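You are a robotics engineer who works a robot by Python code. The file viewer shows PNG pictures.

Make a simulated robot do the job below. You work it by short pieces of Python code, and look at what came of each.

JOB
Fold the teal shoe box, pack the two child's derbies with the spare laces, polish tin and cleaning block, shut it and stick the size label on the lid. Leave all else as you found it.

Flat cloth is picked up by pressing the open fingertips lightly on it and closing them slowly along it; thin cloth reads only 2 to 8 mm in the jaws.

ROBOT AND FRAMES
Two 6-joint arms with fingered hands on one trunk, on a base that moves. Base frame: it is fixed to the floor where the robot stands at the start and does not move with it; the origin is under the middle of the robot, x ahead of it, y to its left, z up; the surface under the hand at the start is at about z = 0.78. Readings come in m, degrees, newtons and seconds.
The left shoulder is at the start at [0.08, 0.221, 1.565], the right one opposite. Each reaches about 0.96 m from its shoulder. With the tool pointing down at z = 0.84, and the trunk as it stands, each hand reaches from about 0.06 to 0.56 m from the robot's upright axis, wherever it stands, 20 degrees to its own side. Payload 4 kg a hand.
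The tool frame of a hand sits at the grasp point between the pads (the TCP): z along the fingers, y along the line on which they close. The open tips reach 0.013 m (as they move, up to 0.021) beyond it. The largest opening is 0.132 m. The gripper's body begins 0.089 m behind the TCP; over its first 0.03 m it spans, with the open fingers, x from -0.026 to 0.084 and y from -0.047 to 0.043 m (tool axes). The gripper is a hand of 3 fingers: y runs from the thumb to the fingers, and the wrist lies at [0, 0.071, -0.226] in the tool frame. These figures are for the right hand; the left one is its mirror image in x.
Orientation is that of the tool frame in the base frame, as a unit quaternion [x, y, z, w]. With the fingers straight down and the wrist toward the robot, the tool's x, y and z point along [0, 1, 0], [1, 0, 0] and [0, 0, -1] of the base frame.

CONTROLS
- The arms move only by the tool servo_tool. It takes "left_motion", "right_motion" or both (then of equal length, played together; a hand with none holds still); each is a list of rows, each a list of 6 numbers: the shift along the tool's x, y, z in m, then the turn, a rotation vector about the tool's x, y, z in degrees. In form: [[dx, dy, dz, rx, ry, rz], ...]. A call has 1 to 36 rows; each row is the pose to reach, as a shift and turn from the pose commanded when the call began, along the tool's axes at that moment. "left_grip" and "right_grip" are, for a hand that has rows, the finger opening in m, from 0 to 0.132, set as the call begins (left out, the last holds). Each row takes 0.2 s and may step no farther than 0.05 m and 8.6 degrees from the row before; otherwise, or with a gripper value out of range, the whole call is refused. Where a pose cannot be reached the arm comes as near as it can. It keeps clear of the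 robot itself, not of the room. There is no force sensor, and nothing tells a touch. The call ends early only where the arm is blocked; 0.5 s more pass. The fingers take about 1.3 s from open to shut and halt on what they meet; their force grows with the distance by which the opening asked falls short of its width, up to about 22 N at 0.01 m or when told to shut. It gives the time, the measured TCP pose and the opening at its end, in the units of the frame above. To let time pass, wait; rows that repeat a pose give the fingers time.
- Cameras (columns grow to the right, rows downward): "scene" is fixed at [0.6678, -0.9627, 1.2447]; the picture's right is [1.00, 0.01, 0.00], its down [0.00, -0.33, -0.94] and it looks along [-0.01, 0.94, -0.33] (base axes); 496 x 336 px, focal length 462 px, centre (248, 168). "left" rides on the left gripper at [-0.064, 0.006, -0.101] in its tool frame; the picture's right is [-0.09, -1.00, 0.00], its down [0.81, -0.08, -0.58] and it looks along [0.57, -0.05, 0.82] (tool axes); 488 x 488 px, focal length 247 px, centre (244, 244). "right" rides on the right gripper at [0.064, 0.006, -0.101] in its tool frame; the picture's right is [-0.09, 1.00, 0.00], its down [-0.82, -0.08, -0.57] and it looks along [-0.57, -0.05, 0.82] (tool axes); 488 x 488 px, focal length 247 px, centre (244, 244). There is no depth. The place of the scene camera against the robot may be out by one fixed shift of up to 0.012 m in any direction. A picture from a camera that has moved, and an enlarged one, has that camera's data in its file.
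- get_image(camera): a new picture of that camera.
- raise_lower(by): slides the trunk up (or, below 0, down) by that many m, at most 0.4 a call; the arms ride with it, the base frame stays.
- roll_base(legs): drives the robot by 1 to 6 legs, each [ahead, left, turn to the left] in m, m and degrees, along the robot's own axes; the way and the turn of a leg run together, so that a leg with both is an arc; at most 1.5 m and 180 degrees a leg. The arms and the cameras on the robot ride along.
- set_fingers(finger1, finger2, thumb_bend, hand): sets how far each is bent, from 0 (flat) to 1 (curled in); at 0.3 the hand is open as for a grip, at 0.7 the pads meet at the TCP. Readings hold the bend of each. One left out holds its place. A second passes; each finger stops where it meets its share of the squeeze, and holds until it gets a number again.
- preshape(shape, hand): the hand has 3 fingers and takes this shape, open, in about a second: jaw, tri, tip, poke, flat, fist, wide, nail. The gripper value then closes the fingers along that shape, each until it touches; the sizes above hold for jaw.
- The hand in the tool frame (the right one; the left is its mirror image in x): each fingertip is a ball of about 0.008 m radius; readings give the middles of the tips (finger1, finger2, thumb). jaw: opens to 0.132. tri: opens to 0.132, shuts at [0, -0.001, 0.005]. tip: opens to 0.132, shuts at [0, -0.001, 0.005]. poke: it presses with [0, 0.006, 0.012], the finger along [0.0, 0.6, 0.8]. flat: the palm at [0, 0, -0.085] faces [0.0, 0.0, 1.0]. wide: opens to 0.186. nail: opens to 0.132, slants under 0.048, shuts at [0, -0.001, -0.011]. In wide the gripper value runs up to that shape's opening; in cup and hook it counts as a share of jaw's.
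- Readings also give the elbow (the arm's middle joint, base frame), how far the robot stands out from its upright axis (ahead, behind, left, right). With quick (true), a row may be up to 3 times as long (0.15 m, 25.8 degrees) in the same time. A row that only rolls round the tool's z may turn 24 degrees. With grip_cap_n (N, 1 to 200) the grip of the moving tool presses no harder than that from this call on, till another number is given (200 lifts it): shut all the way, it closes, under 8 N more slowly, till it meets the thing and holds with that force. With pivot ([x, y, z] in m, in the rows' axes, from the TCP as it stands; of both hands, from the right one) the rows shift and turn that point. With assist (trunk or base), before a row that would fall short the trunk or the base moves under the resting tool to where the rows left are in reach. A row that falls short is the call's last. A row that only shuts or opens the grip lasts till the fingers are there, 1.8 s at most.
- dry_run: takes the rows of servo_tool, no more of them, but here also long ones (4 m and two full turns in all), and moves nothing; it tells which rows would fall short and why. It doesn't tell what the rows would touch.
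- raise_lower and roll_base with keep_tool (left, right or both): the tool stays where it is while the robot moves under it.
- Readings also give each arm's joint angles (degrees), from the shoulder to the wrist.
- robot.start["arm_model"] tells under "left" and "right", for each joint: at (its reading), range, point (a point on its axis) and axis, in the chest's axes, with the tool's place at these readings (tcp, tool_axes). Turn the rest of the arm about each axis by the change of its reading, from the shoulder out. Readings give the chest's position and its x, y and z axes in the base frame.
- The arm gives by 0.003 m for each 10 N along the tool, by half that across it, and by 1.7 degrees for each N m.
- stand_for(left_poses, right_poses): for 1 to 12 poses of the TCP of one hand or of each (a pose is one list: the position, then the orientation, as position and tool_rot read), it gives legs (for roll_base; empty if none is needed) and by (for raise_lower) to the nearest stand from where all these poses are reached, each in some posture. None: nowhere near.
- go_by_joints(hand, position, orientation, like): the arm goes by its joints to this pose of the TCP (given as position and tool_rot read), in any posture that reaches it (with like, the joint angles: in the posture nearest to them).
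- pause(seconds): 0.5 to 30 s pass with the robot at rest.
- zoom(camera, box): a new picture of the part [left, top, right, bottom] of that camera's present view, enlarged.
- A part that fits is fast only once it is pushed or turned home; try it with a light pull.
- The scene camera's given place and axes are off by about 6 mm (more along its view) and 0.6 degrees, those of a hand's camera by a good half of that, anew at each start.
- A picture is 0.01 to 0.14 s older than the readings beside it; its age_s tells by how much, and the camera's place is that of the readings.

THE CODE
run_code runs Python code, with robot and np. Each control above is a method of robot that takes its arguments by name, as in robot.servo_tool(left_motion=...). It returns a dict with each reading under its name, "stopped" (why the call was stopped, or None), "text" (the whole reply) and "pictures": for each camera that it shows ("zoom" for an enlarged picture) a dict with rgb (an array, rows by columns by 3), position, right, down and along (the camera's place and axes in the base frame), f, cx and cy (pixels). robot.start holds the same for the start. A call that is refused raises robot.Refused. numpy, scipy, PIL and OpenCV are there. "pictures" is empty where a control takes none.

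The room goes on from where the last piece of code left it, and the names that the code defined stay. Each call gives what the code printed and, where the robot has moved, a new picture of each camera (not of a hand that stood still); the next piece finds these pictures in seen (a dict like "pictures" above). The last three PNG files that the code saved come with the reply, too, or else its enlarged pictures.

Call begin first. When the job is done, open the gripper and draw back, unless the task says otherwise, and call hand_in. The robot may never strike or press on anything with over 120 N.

Request:
begin()

```text
The code runs in /workdir/runs/start0.
t: 0.0
left_position: [0.1994, 0.5089, 0.9522]
left_tool_rot: [0.707, 0.707, -0.001, 0.0]
left_width: 0.1319
left_shape: jaw
left_bend: [0.3, 0.3, 0.3]
left_fingertips: [[-0.0119, 0.0741, 0.0049], [0.012, 0.0737, 0.0046], [-0.0003, -0.0748, 0.0034]]
left_joint angles: [56.9, -5.9, 0.0, 100.6, -36.2, -114.3, -66.5]
left_elbow: [0.0777, 0.2177, 1.1872]
right_position: [0.5953, -0.0168, 0.9882]
right_tool_rot: [0.707, 0.707, -0.001, 0.001]
right_width: 0.1317
right_shape: jaw
right_bend: [0.3, 0.3, 0.3]
right_fingertips: [[0.0113, 0.0745, 0.0046], [-0.0116, 0.0743, 0.0047], [-0.0002, -0.0748, 0.004]]
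right_joint angles: [-19.1, 44.7, 0.0, 33.1, 13.5, -115.6, 20.8]
right_elbow: [0.3531, -0.1247, 1.3291]
trunk travel left (down, up): [-0.818, 0.022]
robot x, y, heading: [0.0003, -0.0017, 0.3]
stands out: [0.729, 0.29, 0.563, 0.31]
chest position: [0.0035, 0.0013, 1.5646]
chest axes: [[1.0, 0.0, -0.0023], [0.0, 1.0, -0.0011], [0.0023, 0.0011, 1.0]]
at 0 s; pictures: scene, right, left
```

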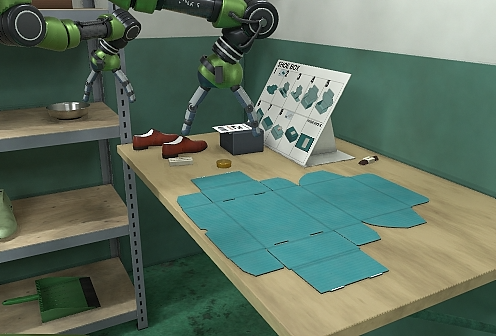

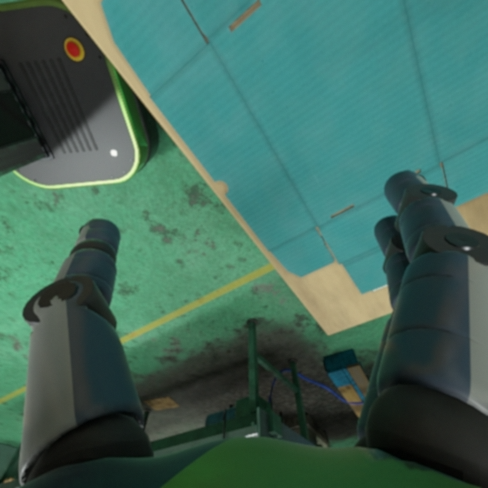

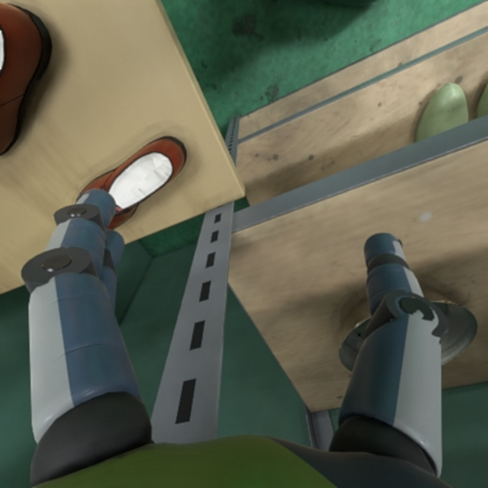

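```python
from PIL import Image
import json
print(robot.start.keys())
for k,v in robot.start.items():
    if k not in ('pictures','text'): print(k, v)
def save(p,name,s=1):
    im=Image.fromarray(p['rgb'])
    if s!=1: im=im.resize((im.width*s,im.height*s),Image.LANCZOS)
    im.save(name)
r=robot.zoom(camera='scene',box=[245,50,365,170]); save(r['pictures']['zoom'],'a.png'); print(r['pictures']['zoom']['rgb'].shape)
r=robot.zoom(camera='scene',box=[120,100,280,190]); save(r['pictures']['zoom'],'b.png')
r=robot.zoom(camera='scene',box=[165,140,445,310]); save(r['pictures']['zoom'],'c.png')
print({k:v for k,v in r['pictures']['zoom'].items() if k!='rgb'})
```

```text
dict_keys(['stopped', 'text', 't', 'left_position', 'left_tool_rot', 'left_width', 'left_shape', 'left_bend', 'left_fingertips', 'left_joint angles', 'left_elbow', 'right_position', 'right_tool_rot', 'right_width', 'right_shape', 'right_bend', 'right_fingertips', 'right_joint angles', 'right_elbow', 'trunk travel left (down, up)', 'robot x, y, heading', 'stands out', 'chest position', 'chest axes', 'pictures', 'arm_model'])
stopped None
t 0.0
left_position [0.1994, 0.5089, 0.9522]
left_tool_rot [0.707, 0.707, -0.001, 0.0]
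left_width 0.1319
left_shape jaw
left_bend [0.3, 0.3, 0.3]
left_fingertips [[-0.0119, 0.0741, 0.0049], [0.012, 0.0737, 0.0046], [-0.0003, -0.0748, 0.0034]]
left_joint angles [56.9, -5.9, 0.0, 100.6, -36.2, -114.3, -66.5]
left_elbow [0.0777, 0.2177, 1.1872]
right_position [0.5953, -0.0168, 0.9882]
right_tool_rot [0.707, 0.707, -0.001, 0.001]
right_width 0.1317
right_shape jaw
right_bend [0.3, 0.3, 0.3]
right_fingertips [[0.0113, 0.0745, 0.0046], [-0.0116, 0.0743, 0.0047], [-0.0002, -0.0748, 0.004]]
right_joint angles [-19.1, 44.7, 0.0, 33.1, 13.5, -115.6, 20.8]
right_elbow [0.3531, -0.1247, 1.3291]
trunk travel left (down, up) [-0.818, 0.022]
robot x, y, heading [0.0003, -0.0017, 0.3]
stands out [0.729, 0.29, 0.563, 0.31]
chest position [0.0035, 0.0013, 1.5646]
chest axes [[1.0, 0.0, -0.0023], [0.0, 1.0, -0.0011], [0.0023, 0.0011, 1.0]]
arm_model {'left': {'at': [56.95, -5.86, 0.0, 100.61, -36.19, -114.34, -66.47], 'range': [[-107.0, 107.0], [-66.0, 124.0], [0.0, 0.0], [2.0, 147.0], [-164.0, 164.0], [-115.0, 115.0], [-172.0, 172.0]], 'point': [[0.0762, 0.2191, 0.1042], [0.0764, 0.2192, 0.0005], [0.0704, 0.2097, -0.1114], [0.077, 0.2191, -0.3764], [0.1382, 0.3132, -0.4049], [0.2646, 0.5074, -0.3851], [0.2198, 0.5075, -0.4389]], 'axis': [[-0.0023, -0.0011, 1.0], [0.8382, -0.5454, 0.0013], [0.0, 0.0, 0.0], [0.8382, -0.5454, 0.0013], [-0.5433, -0.8352, -0.0849], [0.7044, -0.3985, -0.5873], [0.64, -0.001, 0.7683]], 'slides': [False, False, False, False, False, False, False], 'tcp': [0.1947, 0.5077, -0.611], 'tool_axes': [[0.0001, 1.0, 0.0012], [1.0, -0.0001, 0.0036], [0.0036, 0.0012, -1.0]]}, 'right': {'at': [-19.13, 44.74, 0.0, 33.09, 13.49, -115.55, 20.8], 'range': [[-107.0, 107.0], [-66.0, 124.0], [0.0, 0.0], [2.0, 147.0], [-164.0, 164.0], [-115.0, 115.0], [-172.0, 172.0]],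 'point': [[0.0762, -0.2226, 0.1037], [0.0764, -0.2225, 0.0001], [0.1514, -0.1965, -0.0796], [0.3518, -0.1269, -0.2388], [0.4455, -0.0944, -0.2987], [0.6604, -0.0198, -0.3472], [0.6156, -0.0198, -0.401]], 'axis': [[0.0023, 0.0011, -1.0], [0.3277, -0.9448, -0.0003], [0.0, 0.0, 0.0], [0.3277, -0.9448, -0.0003], [0.924, 0.3206, -0.2083], [0.2728, -0.9346, -0.2284], [-0.6402, 0.0008, -0.7682]], 'slides': [False, False, False, False, False, False, False], 'tcp': [0.5904, -0.0196, -0.573], 'tool_axes': [[0.0, 1.0, 0.0011], [1.0, 0.0, 0.0034], [0.0034, 0.0011, -1.0]]}}
(336, 496, 3)
{'position': array([ 0.6678, -0.9627,  1.2447]), 'right': array([0.9999, 0.0142, 0.    ]), 'down': array([ 0.0047, -0.3307, -0.9437]), 'along': array([-0.0134,  0.9436, -0.3307]), 'f': 817.6, 'cx': 147.0, 'cy': 67.0, 'age_s': 0.042}
at 0 s; pictures: a.png, b.png, c.png
```

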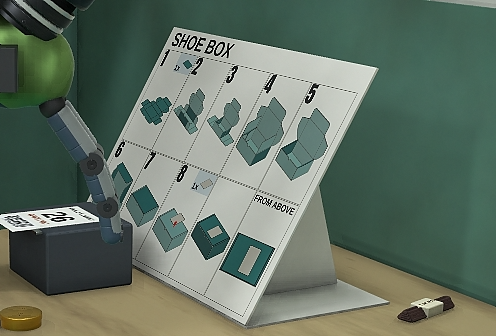

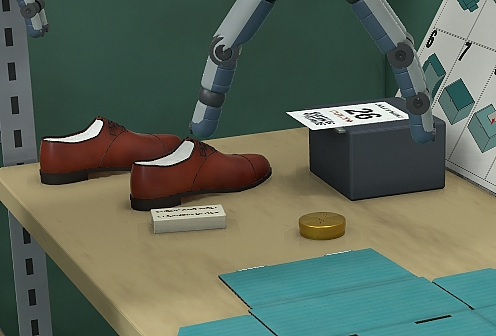

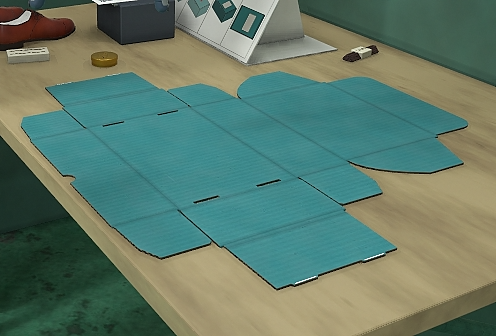

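```python
r=robot.zoom(camera='scene',box=[255,55,345,116]); save(r['pictures']['zoom'],'a.png',2)
r=robot.zoom(camera='scene',box=[245,100,335,161]); save(r['pictures']['zoom'],'b.png',2)
print({k:v for k,v in r['pictures']['zoom'].items() if k!='rgb'})
for k,p in robot.start['pictures'].items(): print(k,{a:b for a,b in p.items() if a!='rgb'})
```

```text
{'position': array([ 0.6678, -0.9627,  1.2447]), 'right': array([0.9999, 0.0142, 0.    ]), 'down': array([ 0.0047, -0.3307, -0.9437]), 'along': array([-0.0134,  0.9436, -0.3307]), 'f': 2542.5, 'cx': 16.7, 'cy': 374.6, 'age_s': 0.042}
scene {'position': array([ 0.6678, -0.9627,  1.2447]), 'right': array([0.9999, 0.0142, 0.    ]), 'down': array([ 0.0047, -0.3307, -0.9437]), 'along': array([-0.0134,  0.9436, -0.3307]), 'f': 461.6, 'cx': 248.0, 'cy': 168.0, 'age_s': 0.042}
right {'position': array([0.5998, 0.0477, 1.0898]), 'right': array([ 0.9957, -0.093 , -0.0012]), 'down': array([-0.0753, -0.8141,  0.5758]), 'along': array([-0.0545, -0.5732, -0.8175]), 'f': 246.7, 'cx': 244.0, 'cy': 244.0, 'age_s': 0.025}
left {'position': array([0.2045, 0.4467, 1.0524]), 'right': array([-0.9959, -0.0907,  0.0016]), 'down': array([-0.0734,  0.8157,  0.5738]), 'along': array([-0.0534,  0.5713, -0.8189]), 'f': 246.7, 'cx': 244.0, 'cy': 244.0, 'age_s': 0.041}
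at 0 s; pictures: a.png, b.png
```

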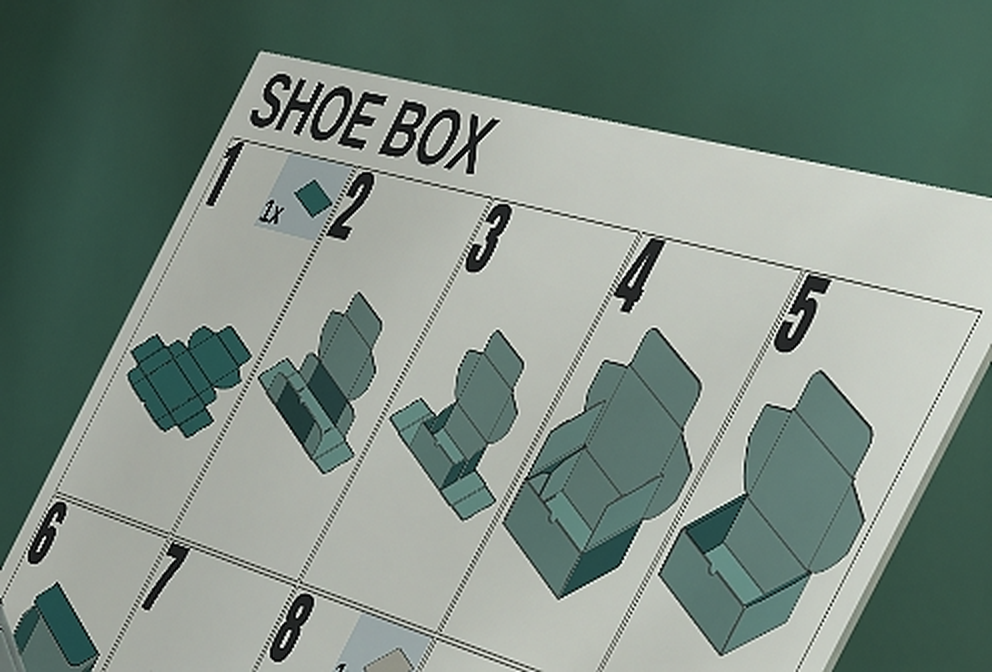

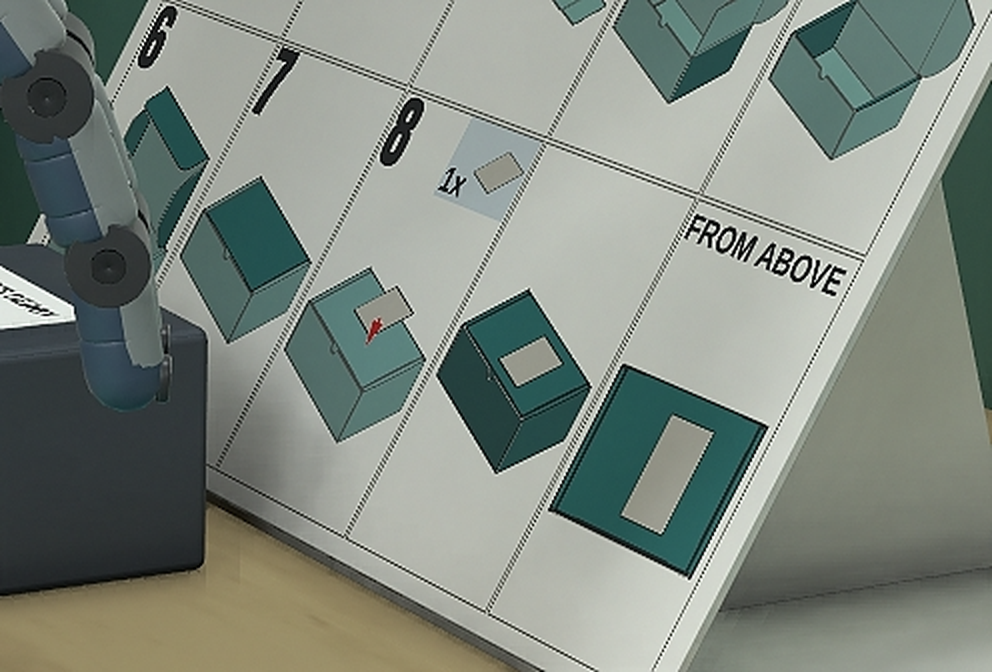

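```python
import cv2, time
from scipy.spatial.transform import Rotation as Rot, Slerp
from PIL import ImageDraw
np.set_printoptions(precision=4,suppress=True,linewidth=160)
A=np.array
def ray(p,u,v):
    d=A(p['along'])+A(p['right'])*(u-p['cx'])/p['f']+A(p['down'])*(v-p['cy'])/p['f']
    return A(p['position']),d/np.linalg.norm(d)
def bp(p,u,v,z=0.78):
    o,d=ray(p,u,v); return o+d*(z-o[2])/d[2]
def proj(p,X):
    X=A(X,float)-A(p['position'])
    w=X@A(p['along'])
    return np.stack([p['cx']+p['f']*(X@A(p['right']))/w,p['cy']+p['f']*(X@A(p['down']))/w],-1)
def ortho(p,x0,x1,y0,y1,z=0.78,res=0.001,O=(0,0),ang=0,grid=0.05):
    # image up = +x, left=+y in frame (O,ang)
    xs=np.arange(x1,x0,-res); ys=np.arange(y1,y0,-res)
    X,Y=np.meshgrid(xs,ys,indexing='ij')
    c,s=np.cos(np.radians(ang)),np.sin(np.radians(ang))
    P=np.stack([O[0]+c*X-s*Y,O[1]+s*X+c*Y,np.full_like(X,z)],-1)
    uv=proj(p,P).astype(np.float32)-0.5
    w=(P-A(p['position']))@A(p['along'])
    uv[w<0.01]=-10
    im=cv2.remap(p['rgb'],uv[...,0],uv[...,1],cv2.INTER_CUBIC)
    im=Image.fromarray(im)
    if grid:
        d=ImageDraw.Draw(im,'RGBA')
        for x in np.arange(np.ceil(x0/grid)*grid,x1,grid):
            r=(x1-x)/res; d.line([(0,r),(im.width,r)],fill=(255,255,255,60)); d.text((2,r),'%.2f'%x,fill=(255,255,0,255))
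        for y in np.arange(np.ceil(y0/grid)*grid,y1,grid):
            r=(y1-y)/res; d.line([(r,0),(r,im.height)],fill=(255,255,255,60)); d.text((r,2),'%.2f'%y,fill=(255,255,0,255))
    return im
r=robot.zoom(camera='scene',box=[110,60,496,336]); p=r['pictures']['zoom']
ortho(robot.start['pictures']['scene'],0.1,1.4,-0.6,0.9,res=0.0015,grid=0.1).save('a.png')
ortho(robot.start['pictures']['right'],0.1,1.4,-0.6,0.9,res=0.0015,grid=0.1).save('b.png')
```

```text
at 0 s; pictures: a.png, b.png
```

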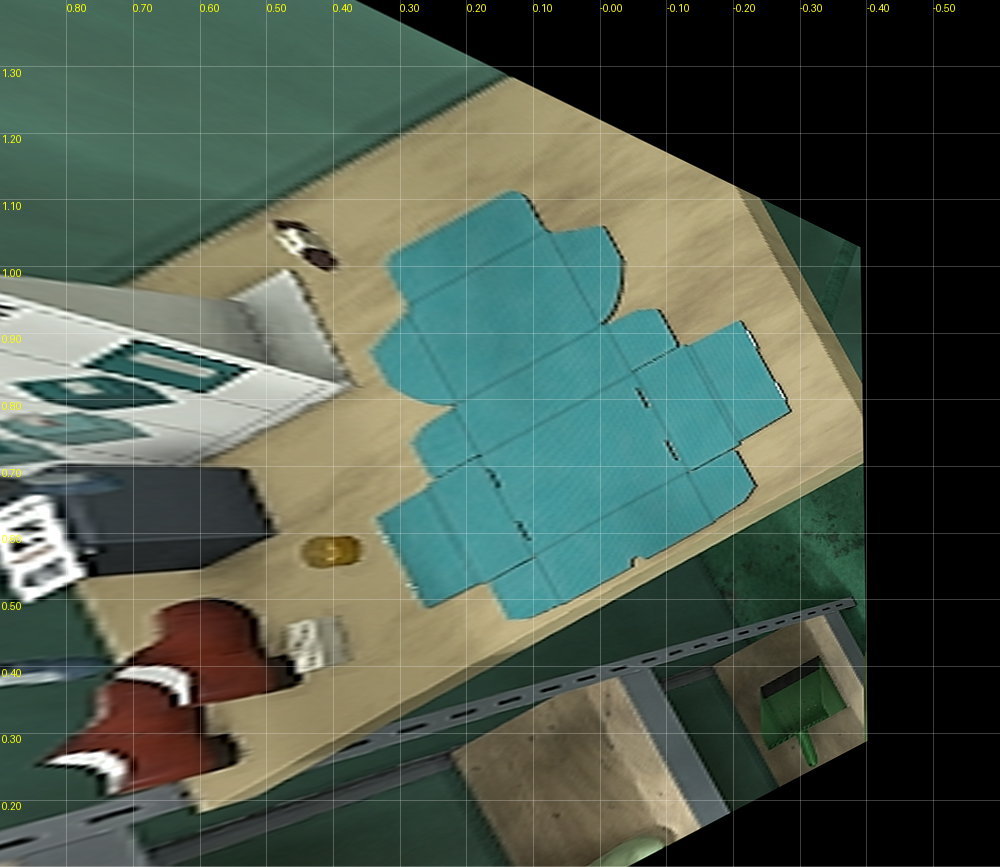

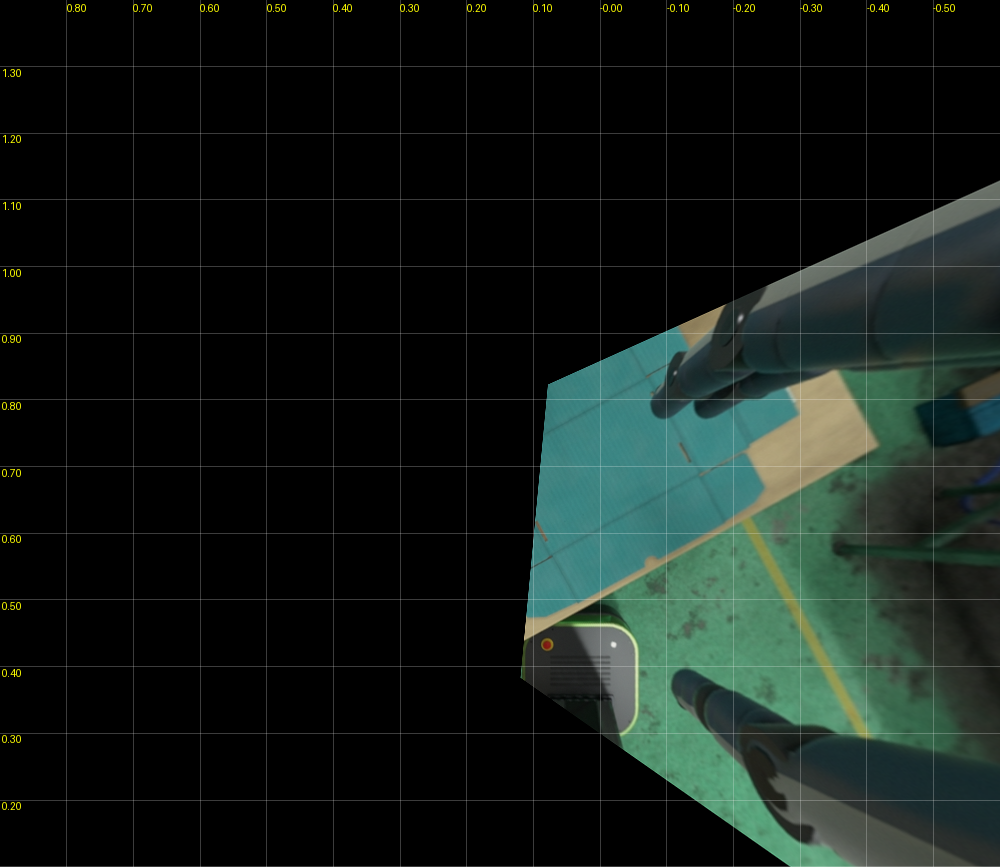

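```python
S=dict(robot.start)
CMD={}
def upd(r):
    for k,v in r.items():
        if k not in('pictures',): S[k]=v
    return r
def meas(h): return A(S[h+'_position'],float),Rot.from_quat(S[h+'_tool_rot'])
def resync():
    for h in('left','right'): CMD[h]=meas(h)
resync()
AM=robot.start['arm_model']
def fk(h,q):
    m=AM[h]; R=np.eye(3); t=np.zeros(3); pts=[]
    for i in range(7):
        a=A(m['axis'][i]); p=A(m['point'][i])
        pts.append(R@p+t)
        if i==2: continue
        Ri=Rot.from_rotvec(a/np.linalg.norm(a)*np.radians(q[i]-m['at'][i])).as_matrix()
        t=R@(p-Ri@p)+t; R=R@Ri
    return R@A(m['tcp'])+t, R@A(m['tool_axes']).T, pts
print(fk('right',AM['right']['at'])[:2])
r=upd(robot.roll_base(legs=[[0.147,-0.275,0],[0,0,27.7]])); print(r['text']); resync()
```

```text
(array([ 0.5904, -0.0196, -0.573 ]), array([[ 0.    ,  1.    ,  0.0034],
       [ 1.    ,  0.    ,  0.0011],
       [ 0.0011,  0.0034, -1.    ]]))
t: 3.6
left_position: [0.0916, 0.2713, 0.9514]
left_tool_rot: [0.521, 0.854, -0.001, 0.0]
left_width: 0.1319
left_shape: jaw
left_bend: [0.3, 0.3, 0.3]
left_fingertips: [[-0.0119, 0.0741, 0.0049], [0.012, 0.0737, 0.0046], [-0.0003, -0.0748, 0.0034]]
left_joint angles: [56.9, -5.8, 0.0, 100.6, -36.2, -114.4, -66.5]
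left_elbow: [0.1149, -0.0422, 1.1858]
right_position: [0.6837, -0.0174, 0.9889]
right_tool_rot: [0.521, 0.854, -0.002, 0.0]
right_width: 0.1317
right_shape: jaw
right_bend: [0.3, 0.3, 0.3]
right_fingertips: [[0.0113, 0.0745, 0.0046], [-0.0116, 0.0743, 0.0047], [-0.0002, -0.0748, 0.004]]
right_joint angles: [-19.1, 45.0, 0.0, 32.6, 13.4, -115.4, 20.8]
right_elbow: [0.5196, -0.2232, 1.326]
trunk travel left (down, up): [-0.818, 0.022]
robot x, y, heading: [0.1457, -0.2746, 27.3]
stands out: [0.73, 0.29, 0.562, 0.311]
chest position: [0.1497, -0.2715, 1.5652]
chest axes: [[0.8891, 0.4577, -0.0024], [-0.4577, 0.8891, -0.0005], [0.0019, 0.0015, 1.0]]
at 4 s; pictures: scene, right, left
```

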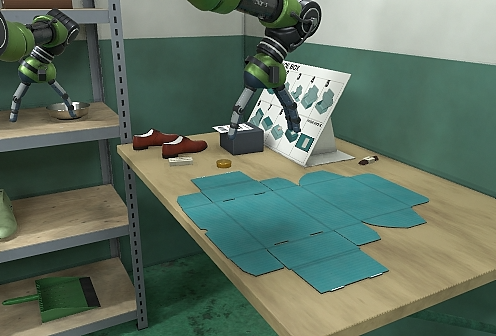

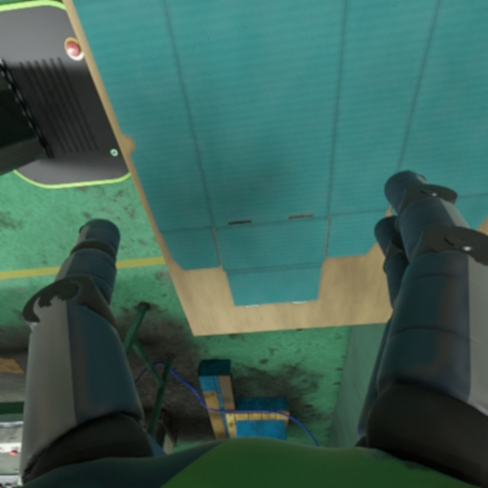

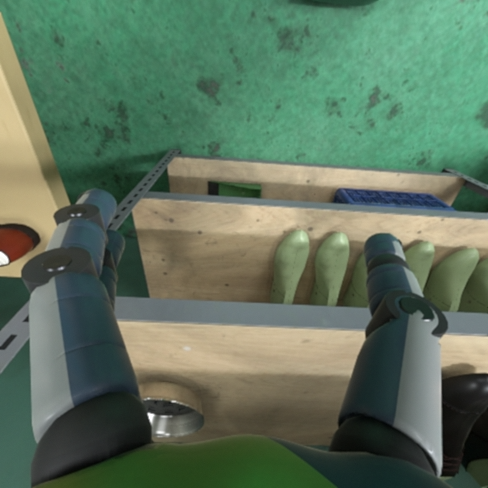

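```python
ANG=27.7
RT=Rot.from_euler('z',ANG,degrees=True); OT=RT.apply([0,-0.312,0])
def T2B(p): return RT.apply(A(p,float))+OT
def B2T(p): return RT.inv().apply(A(p,float)-OT)
def unit(v): v=A(v,float); return v/np.linalg.norm(v)
def ori(z,y):
    z=unit(z); y=A(y,float); y=unit(y-z*(y@z)); x=np.cross(y,z)
    return Rot.from_matrix(np.stack([x,y,z],1))
DOWN=ori([0,0,-1],[1,0,0])
def rx(a): return Rot.from_euler('x',a,degrees=True)
def ry(a): return Rot.from_euler('y',a,degrees=True)
def rz(a): return Rot.from_euler('z',a,degrees=True)
def pose(h):
    p,R=meas(h); return B2T(p),RT.inv()*R
def cpose(h):
    p,R=CMD[h]; return B2T(p),RT.inv()*R
def tips(h):
    p,R=pose(h); return R.apply(A(S[h+'_fingertips']))+p
def camT(p):
    q=dict(p); q['position']=B2T(p['position'])
    for k in('right','down','along'): q[k]=RT.inv().apply(A(p[k]))
    return q
def pic(c): return camT(robot.get_image(camera=c)['pictures'][c])
def zoom(c,box): return camT(robot.zoom(camera=c,box=[int(b) for b in box])['pictures']['zoom'])
def interp(p0,R0,wps,step,astep):
    out=[]
    for (p1,R1) in wps:
        p1=A(p1,float)
        if R1 is None: R1=R0
        ang=np.degrees((R0.inv()*R1).magnitude())
        n=max(1,int(np.ceil(np.linalg.norm(p1-p0)/step-1e-6)),int(np.ceil(ang/astep-1e-6)))
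        rv=(R0.inv()*R1).as_rotvec()
        for i in range(1,n+1): out.append((p0+(p1-p0)*i/n,R0*Rot.from_rotvec(rv*i/n)))
        p0,R0=p1,R1
    return out
def torows(p0,R0,seq): return [list(map(float,np.r_[R0.inv().apply(p-p0),np.degrees((R0.inv()*R).as_rotvec())])) for p,R in seq]
def stat(h=None):
    for hh in ([h] if h else ['left','right']):
        p,R=pose(hh); pc,Rc=cpose(hh); M=R.as_matrix()
        print(hh,'p',p,'err mm',np.round((p-pc)*1000,1),'deg %.1f'%np.degrees((R.inv()*Rc).magnitude()),'z',M[:,2].round(2),'y',M[:,1].round(2),'w',S[hh+'_width'],'q',S[hh+'_joint angles'])
def move(left=None,right=None,lg=None,rg=None,step=0.04,astep=7.5,track=False,quiet=False,**kw):
    W={h:w for h,w in(('left',left),('right',right)) if w is not None}
    W={h:([w] if isinstance(w,tuple) else w) for h,w in W.items()}
    st={h:(cpose(h) if track else pose(h)) for h in W}
    seq={h:interp(*st[h],W[h],step,astep) for h in W}
    n=max(len(s) for s in seq.values())
    for h in seq:
        s=seq[h]
        if len(s)<n:
            if len(W[h])==1:
                p0,R0=st[h]; p1,R1=s[-1]; rv=(R0.inv()*R1).as_rotvec()
                seq[h]=[(p0+(p1-p0)*i/n,R0*Rot.from_rotvec(rv*i/n)) for i in range(1,n+1)]
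            else: seq[h]=s+[s[-1]]*(n-len(s))
    ok=True
    for i in range(0,n,36):
        a={}
        for h in seq:
            a[h+'_motion']=torows(*st[h],seq[h][i:i+36])
            g=lg if h=='left' else rg
            if g is not None and i==0: a[h+'_grip']=g
        r=upd(robot.servo_tool(**a,**kw))
        for h in seq:
            st[h]=seq[h][i:i+36][-1]; CMD[h]=(T2B(st[h][0]),RT*st[h][1])
        if r['stopped']:
            print('STOPPED',r['stopped']); ok=False
            for h in seq: stat(h); CMD[h]=meas(h)
            break
    if not quiet and ok:
        for h in seq: stat(h)
    return ok
def dry(h,wps):
    p0,R0=pose(h); wps=[wps] if isinstance(wps,tuple) else wps
    r=robot.dry_run(**{h+'_motion':torows(p0,R0,[(A(p,float),R) for p,R in wps])}); print(r['text'])
def rob():
    x,y,hd=S['robot x, y, heading']; print('robot T',B2T([x,y,0])[:2],hd-ANG,'chest z',S['chest position'][2])
rob(); stat()
R1=DOWN*ry(35)
print(R1.apply([-0.57,-0.05,0.82]))
dry('right',([0.6,-0.05,1.15],R1))
dry('left',([0.5,0.3,1.15],DOWN*ry(-35)))
```

```text
robot T [0.0014 0.0011] -0.3999999999999986 chest z 1.5652
left p [0.2072 0.5096 0.9514] err mm [0. 0. 0.] deg 0.0 z [-0. -0. -1.] y [ 1.   -0.01 -0.  ] w 0.1319 q [56.9, -5.8, 0.0, 100.6, -36.2, -114.4, -66.5]
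right p [ 0.5973 -0.0212  0.9889] err mm [0. 0. 0.] deg 0.0 z [-0. -0. -1.] y [ 1.   -0.01 -0.  ] w 0.1317 q [-19.1, 45.0, 0.0, 32.6, 13.4, -115.4, 20.8]
[-0.05    0.0034 -0.9986]
right hand would fall short: row 1 (row 1: joint 5 at its end (1 is at the shoulder); short by 0.163 m and 35.0 degrees; no clear posture reaches the last pose from here; it does with the base 0.318 m ahead and -0.318 to the left; with assist the robot looks for a place from which the rows are in reach)
right fingertips at the last pose, as now bent (base frame): [[0.759, 0.003, 1.154], [0.768, -0.015, 1.14], [0.632, -0.076, 1.148]]
left hand would fall short: row 1 (row 1: joint 5 at its end (1 is at the shoulder); short by 0.407 m and 35.0 degrees; no clear posture reaches the last pose from here; it does with the base 0.424 m ahead and 0.424 to the left; with assist the robot looks for a place from which the rows are in reach)
left fingertips at the last pose, as now bent (base frame): [[0.519, 0.243, 1.155], [0.51, 0.26, 1.141], [0.382, 0.183, 1.148]]
at 4 s; pictures: scene
```

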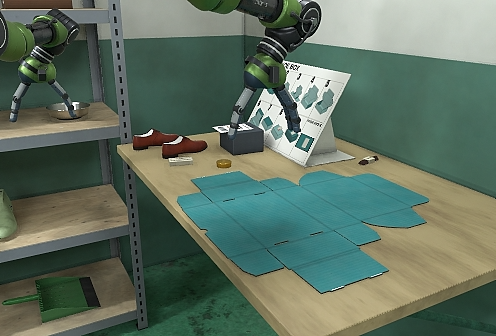

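```python
from scipy.optimize import least_squares
JI=[0,1,3,4,5,6]
def _rod(a,th):
    K=A([[0,-a[2],a[1]],[a[2],0,-a[0]],[-a[1],a[0],0]]); return np.eye(3)+np.sin(th)*K+(1-np.cos(th))*K@K
_M={h:dict(ax=[unit(a) if np.linalg.norm(a)>0 else None for a in AM[h]['axis']],pt=[A(p) for p in AM[h]['point']],at=A(AM[h]['at']),tcp=A(AM[h]['tcp']),R=Rot.from_matrix(A(AM[h]['tool_axes']).T).as_matrix(),lo=A(AM[h]['range'])[:,0],hi=A(AM[h]['range'])[:,1]) for h in AM}
def fkj(h,q):
    m=_M[h]; R=np.eye(3); t=np.zeros(3); pts=[];axs=[]
    for i in JI:
        a=m['ax'][i]; p=m['pt'][i]
        pts.append(R@p+t); axs.append(R@a)
        Ri=_rod(a,np.radians(q[i]-m['at'][i])); t=R@(p-Ri@p)+t; R=R@Ri
    return R@m['tcp']+t,R@m['R'],A(pts),A(axs)
def chest():
    c=B2T(S['chest position']); Rc=RT.inv().as_matrix()@A(S['chest axes']).T
    return c,Rc
def ik1(h,p,R,q0,ch=None,it=40):
    c,Rc=ch if ch else chest(); m=_M[h]
    pt=Rc.T@(A(p,float)-c); Rt=Rc.T@R.as_matrix(); q=A(q0,float).copy()
    for k in range(it):
        P,Rm,pts,axs=fkj(h,q)
        E=Rt@Rm.T; w=cv2.Rodrigues(E)[0].ravel()
        e=np.r_[pt-P,0.3*w]
        if np.linalg.norm(e)<3e-4: return q,True
        J=np.r_[np.cross(axs,P-pts).T,0.3*axs.T]
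        dq=J.T@np.linalg.solve(J@J.T+1e-4*np.eye(6),e)
        s=np.abs(dq).max()
        if s>0.5: dq*=0.5/s
        q[JI]+=np.degrees(dq); q=np.clip(q,m['lo'],m['hi'])
    return q,False
def margin(h,q):
    m=_M[h]; return min(min(q[i]-m['lo'][i],m['hi'][i]-q[i]) for i in JI)
def ikall(h,p,R,ch=None):
    out=[]
    for q4 in(-120,0,120):
      for q5 in(-60,60):
        for q6 in(-110,0,110):
            q,ok=ik1(h,p,R,[0,30,0,60,q4,q5,q6],ch,25)
            if ok and not any(np.abs(q-o).max()<5 for o in out): out.append(q)
    return out
def CH(x=0,y=0,z=1.565,hd=0): return (A([x,y,z],float),rz(hd).as_matrix())
t0=time.time()
for cz in(1.565,1.4,1.25):
  print('chest',cz)
  for yaw in range(-180,180,30):
    s=ikall('right',[0.6,-0.1,0.85],rz(yaw)*DOWN,CH(0.05,0,cz))
    print(yaw,[np.round(q).astype(int).tolist() for q in s])
print(time.time()-t0)
```

```text
chest 1.565
-180 [[-17, 10, 0, 65, -18, -37, -152], [-17, 10, 0, 65, 162, 37, 28]]
-150 [[-12, 10, 0, 65, -161, 38, -29], [-12, 10, 0, 65, 19, -38, 151]]
-120 [[-8, 14, 0, 60, 39, -53, 109], [-8, 14, 0, 60, -141, 53, -71]]
-90 [[-6, 20, 0, 50, 42, -71, 81], [-6, 20, 0, 49, -138, 71, -99]]
-60 [[-7, 30, 0, 33, -144, 84, -124], [-7, 30, 0, 33, 36, -84, 56]]
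-30 []
0 []
30 []
60 []
90 [[-22, 30, 0, 34, -37, -83, -57], [-22, 30, 0, 34, 143, 83, 123]]
120 [[-23, 20, 0, 50, -43, -70, -82], [-23, 20, 0, 50, 137, 70, 98]]
150 [[-21, 13, 0, 60, -39, -53, -111], [-21, 13, 0, 60, 141, 53, 69]]
chest 1.4
-180 [[-17, 6, 0, 97, -12, -65, -162]]
-150 [[-12, 6, 0, 97, 13, -66, 161]]
-120 [[-8, 10, 0, 93, -149, 78, -52], [-8, 10, 0, 93, 31, -78, 128]]
-90 [[-6, 15, 0, 86, 40, -94, 102], [-6, 15, 0, 86, -140, 94, -78]]
-60 [[-7, 21, 0, 78, -141, 111, -103], [-7, 21, 0, 78, 39, -111, 77]]
-30 []
0 []
30 []
60 []
90 [[-22, 20, 0, 78, -40, -111, -78], [-22, 20, 0, 78, 140, 111, 102]]
120 [[-23, 15, 0, 86, -40, -94, -103], [-23, 15, 0, 86, 140, 94, 77]]
150 [[-21, 9, 0, 93, -31, -77, -129], [-21, 9, 0, 93, 149, 77, 51]]
chest 1.25
-180 [[-17, 14, 0, 114, -11, -89, -167]]
-150 [[-12, 14, 0, 114, 11, -89, 166]]
-120 [[-8, 17, 0, 110, -149, 98, -40], [-8, 17, 0, 110, 31, -98, 140]]
-90 [[-6, 21, 0, 103, 43, -112, 118], [-6, 21, 0, 103, -137, 112, -62]]
-60 []
-30 []
0 []
30 []
60 []
90 []
120 [[-23, 21, 0, 103, -43, -111, -118], [-23, 21, 0, 103, 137, 111, 62]]
150 [[-21, 17, 0, 110, -30, -98, -141], [-21, 17, 0, 110, 150, 98, 39]]
5.544283390045166
at 4 s; pictures: none, as the robot has not moved
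```

```python
def chk(h,wps,q0=None,ch=None,start=None,verbose=True):
    wps=[wps] if isinstance(wps,tuple) else wps
    q=A(S[h+'_joint angles'],float) if q0 is None else A(q0,float)
    p0,R0=start if start else pose(h)
    mm=999; ok_all=True
    for k,w in enumerate(wps):
        for p,R in interp(p0,R0,[w],0.03,6):
            qn,ok=ik1(h,p,R,q,ch)
            if not ok or np.abs(qn-q).max()>45:
                if verbose: print(h,'FAIL wp',k,'at',p,'q',np.round(qn),'jump %.0f'%np.abs(qn-q).max())
                return False,q
            q=qn; mm=min(mm,margin(h,q))
        p0,R0=p,R
    if verbose: print(h,'ok margin %.0f'%mm,np.round(q))
    return True,q
def Y(a): return rz(a)*DOWN
wr=[([0.55,-0.05,0.99],Y(45)),([0.5,-0.08,0.99],Y(90)),([0.48,-0.08,1.12],Y(90))]
wl=[([0.25,0.48,0.96],Y(-45)),([0.3,0.42,1.0],Y(-90)),([0.45,0.3,1.12],Y(-90))]
chk('right',wr); chk('left',wl)
dry('right',wr); dry('left',wl)
```

```text
right FAIL wp 0 at [ 0.5913 -0.0248  0.989 ] q [ -20.   44.    0.   33.   10. -115.   15.] jump 5
left ok margin 1 [   2.    3.    0.  120.  -45. -114. -113.]
right hand would fall short: row 1, 2, 3 (row 1: joint 5 at its end (1 is at the shoulder); short by 0.055 m and 44.0 degrees; no clear posture reaches the last pose from here; it does with the base 0.0 m ahead and 0.2 to the left; it does with the tool turned by [29.0, -9.0, 0.0] degrees about the base axes; with assist the robot looks for a place from which the rows are in reach)
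right fingertips at the last pose, as now bent (base frame): [[0.562, -0.065, 1.116], [0.583, -0.054, 1.116], [0.642, -0.192, 1.117]]
every row is in reach
left fingertips at the last pose, as now bent (base frame): [[0.427, 0.126, 1.117], [0.448, 0.137, 1.117], [0.368, 0.263, 1.118]]
at 4 s; pictures: scene
```

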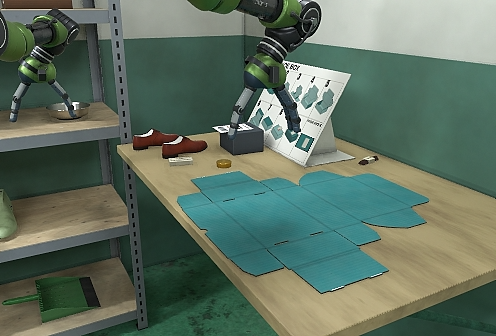

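```python
wr=[([0.6,-0.05,1.0],ry(-20)*Y(0)),([0.62,-0.1,1.05],ry(-35)*Y(-45)),([0.68,-0.1,1.15],ry(-35)*Y(-90))]
wl=[([0.3,0.45,1.0],ry(-20)*Y(0)),([0.4,0.4,1.05],ry(-35)*Y(45)),([0.6,0.35,1.15],ry(-35)*Y(90))]
a,_=chk('right',wr); b,_=chk('left',wl)
if a and b:
    move(left=wl,right=wr)
    upd(robot.preshape(shape='flat',hand='right')); upd(robot.preshape(shape='flat',hand='left'))
    print(S['right_fingertips'],S['right_bend'])
```

```text
right FAIL wp 0 at [ 0.5979 -0.0284  0.9917] q [ -19.   39.    0.   45.   12. -115.   21.] jump 13
left FAIL wp 0 at [0.2258 0.4977 0.9611] q [  55.   -7.    0.  103.  -32. -115.  -64.] jump 4
at 4 s; pictures: none, as the robot has not moved
```

```python
def gj(h,p,R,like=None):
    a=dict(hand=h,position=list(map(float,T2B(p))),orientation=list(map(float,(RT*R).as_quat())))
    if like is not None: a['like']=list(map(float,like))
    r=upd(robot.go_by_joints(**a)); resync()
    if r['stopped']: print('STOPPED',r['stopped'])
    stat(h)
pr,Rr=[0.68,-0.1,1.15],ry(-35)*Y(-90)
pl,Rl=[0.6,0.35,1.15],ry(-35)*Y(90)
sr=ikall('right',pr,Rr); sl=ikall('left',pl,Rl)
print(np.round(sr),np.round(sl))
```

```text
[[  -7.   17.    0.   99. -143.   80.  -91.]
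 [  -7.   17.    0.   99.   37.  -80.   89.]] [[  28.   12.    0.  106. -128.  102. -111.]
 [  28.   12.    0.  106.   52. -102.   69.]]
at 4 s; pictures: none, as the robot has not moved
```

```python
gj('right',pr,Rr,sr[1]); gj('left',pl,Rl,sl[1])
upd(robot.preshape(shape='flat',hand='right')); upd(robot.preshape(shape='flat',hand='left'))
print(S['right_fingertips'],S['right_bend']); rob()
```

```text
right p [ 0.6815 -0.1007  1.1502] err mm [0. 0. 0.] deg 0.0 z [ 0.57 -0.   -0.82] y [ 0. -1.  0.] w 0.1317 q [-6.5, 17.2, 0.0, 99.2, 36.8, -80.1, 88.8]
left p [0.5998 0.3503 1.1514] err mm [0. 0. 0.] deg 0.0 z [ 0.57 -0.   -0.82] y [ 0.  1. -0.] w 0.1319 q [28.0, 11.6, 0.0, 107.0, 52.7, -102.7, 69.2]
[[0.0112, 0.0247, 0.0158], [-0.0116, 0.0241, 0.0158], [0.0003, 0.022, 0.0015]] [0.56, 0.56, 0.0]
robot T [0.0015 0.0012] -0.3999999999999986 chest z 1.5652
at 12 s; pictures: scene, right, left
```

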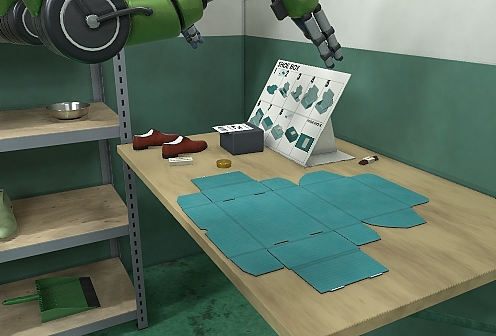

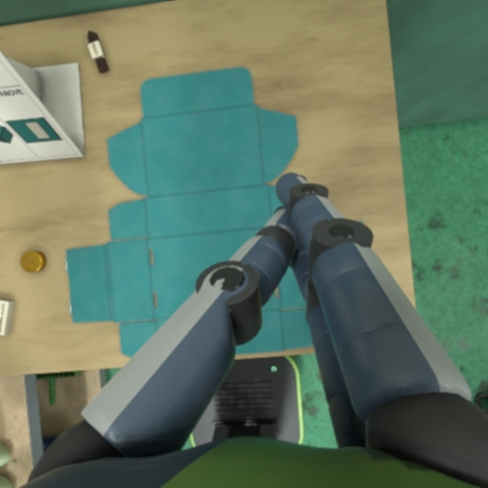

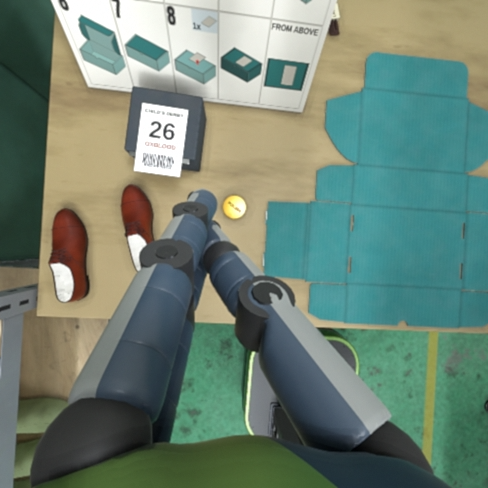

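```python
upd(robot.preshape(shape='wide',hand='right')); upd(robot.preshape(shape='wide',hand='left'))
move(right=([0.72,0.0,1.12],Rr),left=([0.62,0.38,1.15],ry(-50)*Y(90)))
P_r=pic('right'); P_l=pic('left')
Z_r=zoom('right',[60,40,430,410])
ortho(Z_r,0.42,1.1,-0.36,0.36,z=0.782,res=0.0007).save('a.png')
save(zoom('left',[60,0,360,300]),'b.png',2)
```

```text
left p [0.6205 0.38   1.1495] err mm [ 0.5 -0.  -0.5] deg 0.1 z [ 0.77  0.   -0.64] y [-0.  1.  0.] w 0.1855 q [32.9, 8.7, 0.0, 103.8, 59.1, -92.6, 52.6]
right p [0.7192 0.0019 1.1217] err mm [-0.8  1.9  1.7] deg 0.3 z [ 0.58 -0.   -0.82] y [-0. -1. -0.] w 0.1859 q [-17.1, 24.4, 0.0, 83.4, 32.1, -67.2, 92.2]
at 16 s; pictures: scene, right, left, a.png, b.png
```

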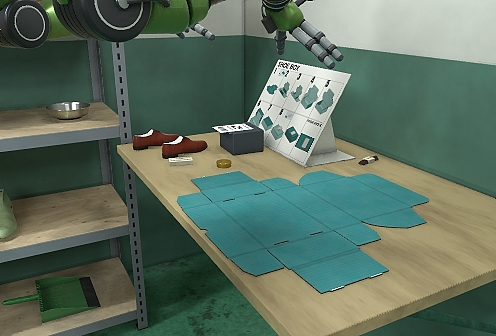

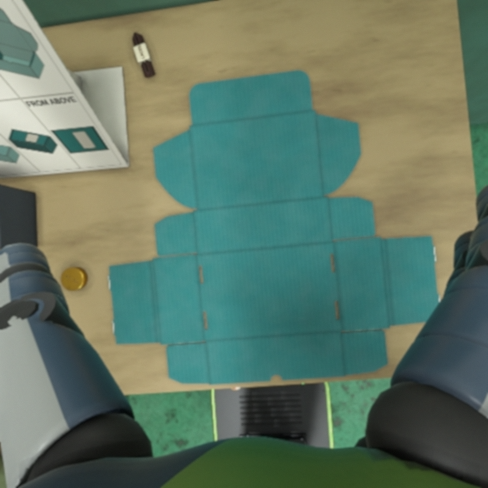

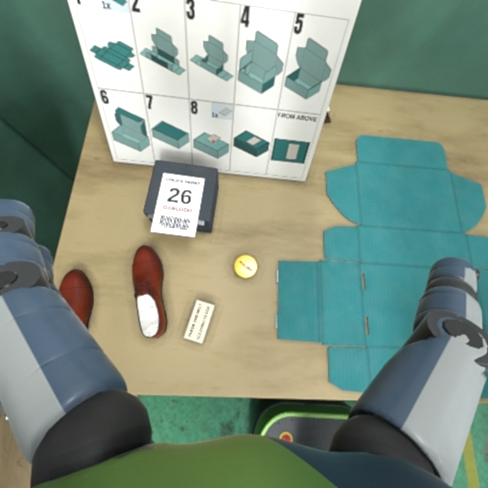

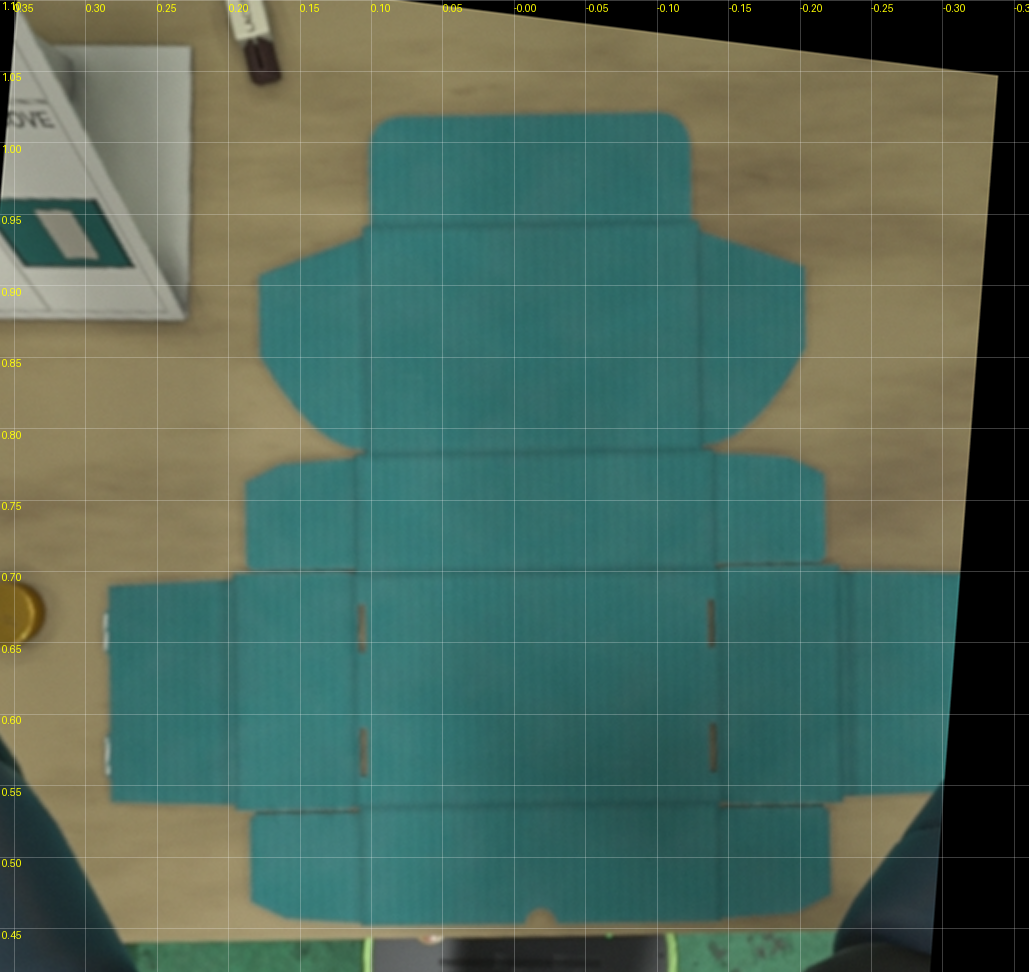

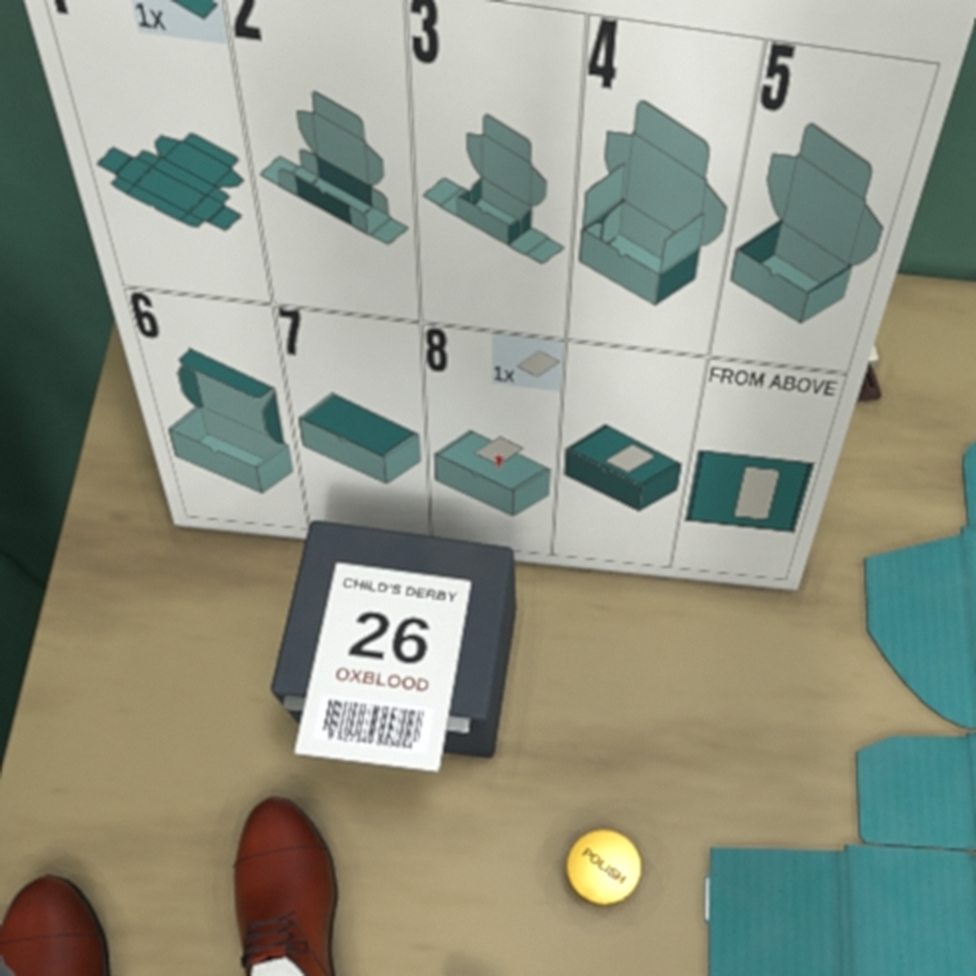

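```python
save(zoom('left',[135,20,255,110]),'a.png',2)
save(zoom('left',[230,20,340,110]),'b.png',2)
save(zoom('left',[225,105,325,185]),'c.png',2)
```

```text
at 16 s; pictures: a.png, b.png, c.png
```

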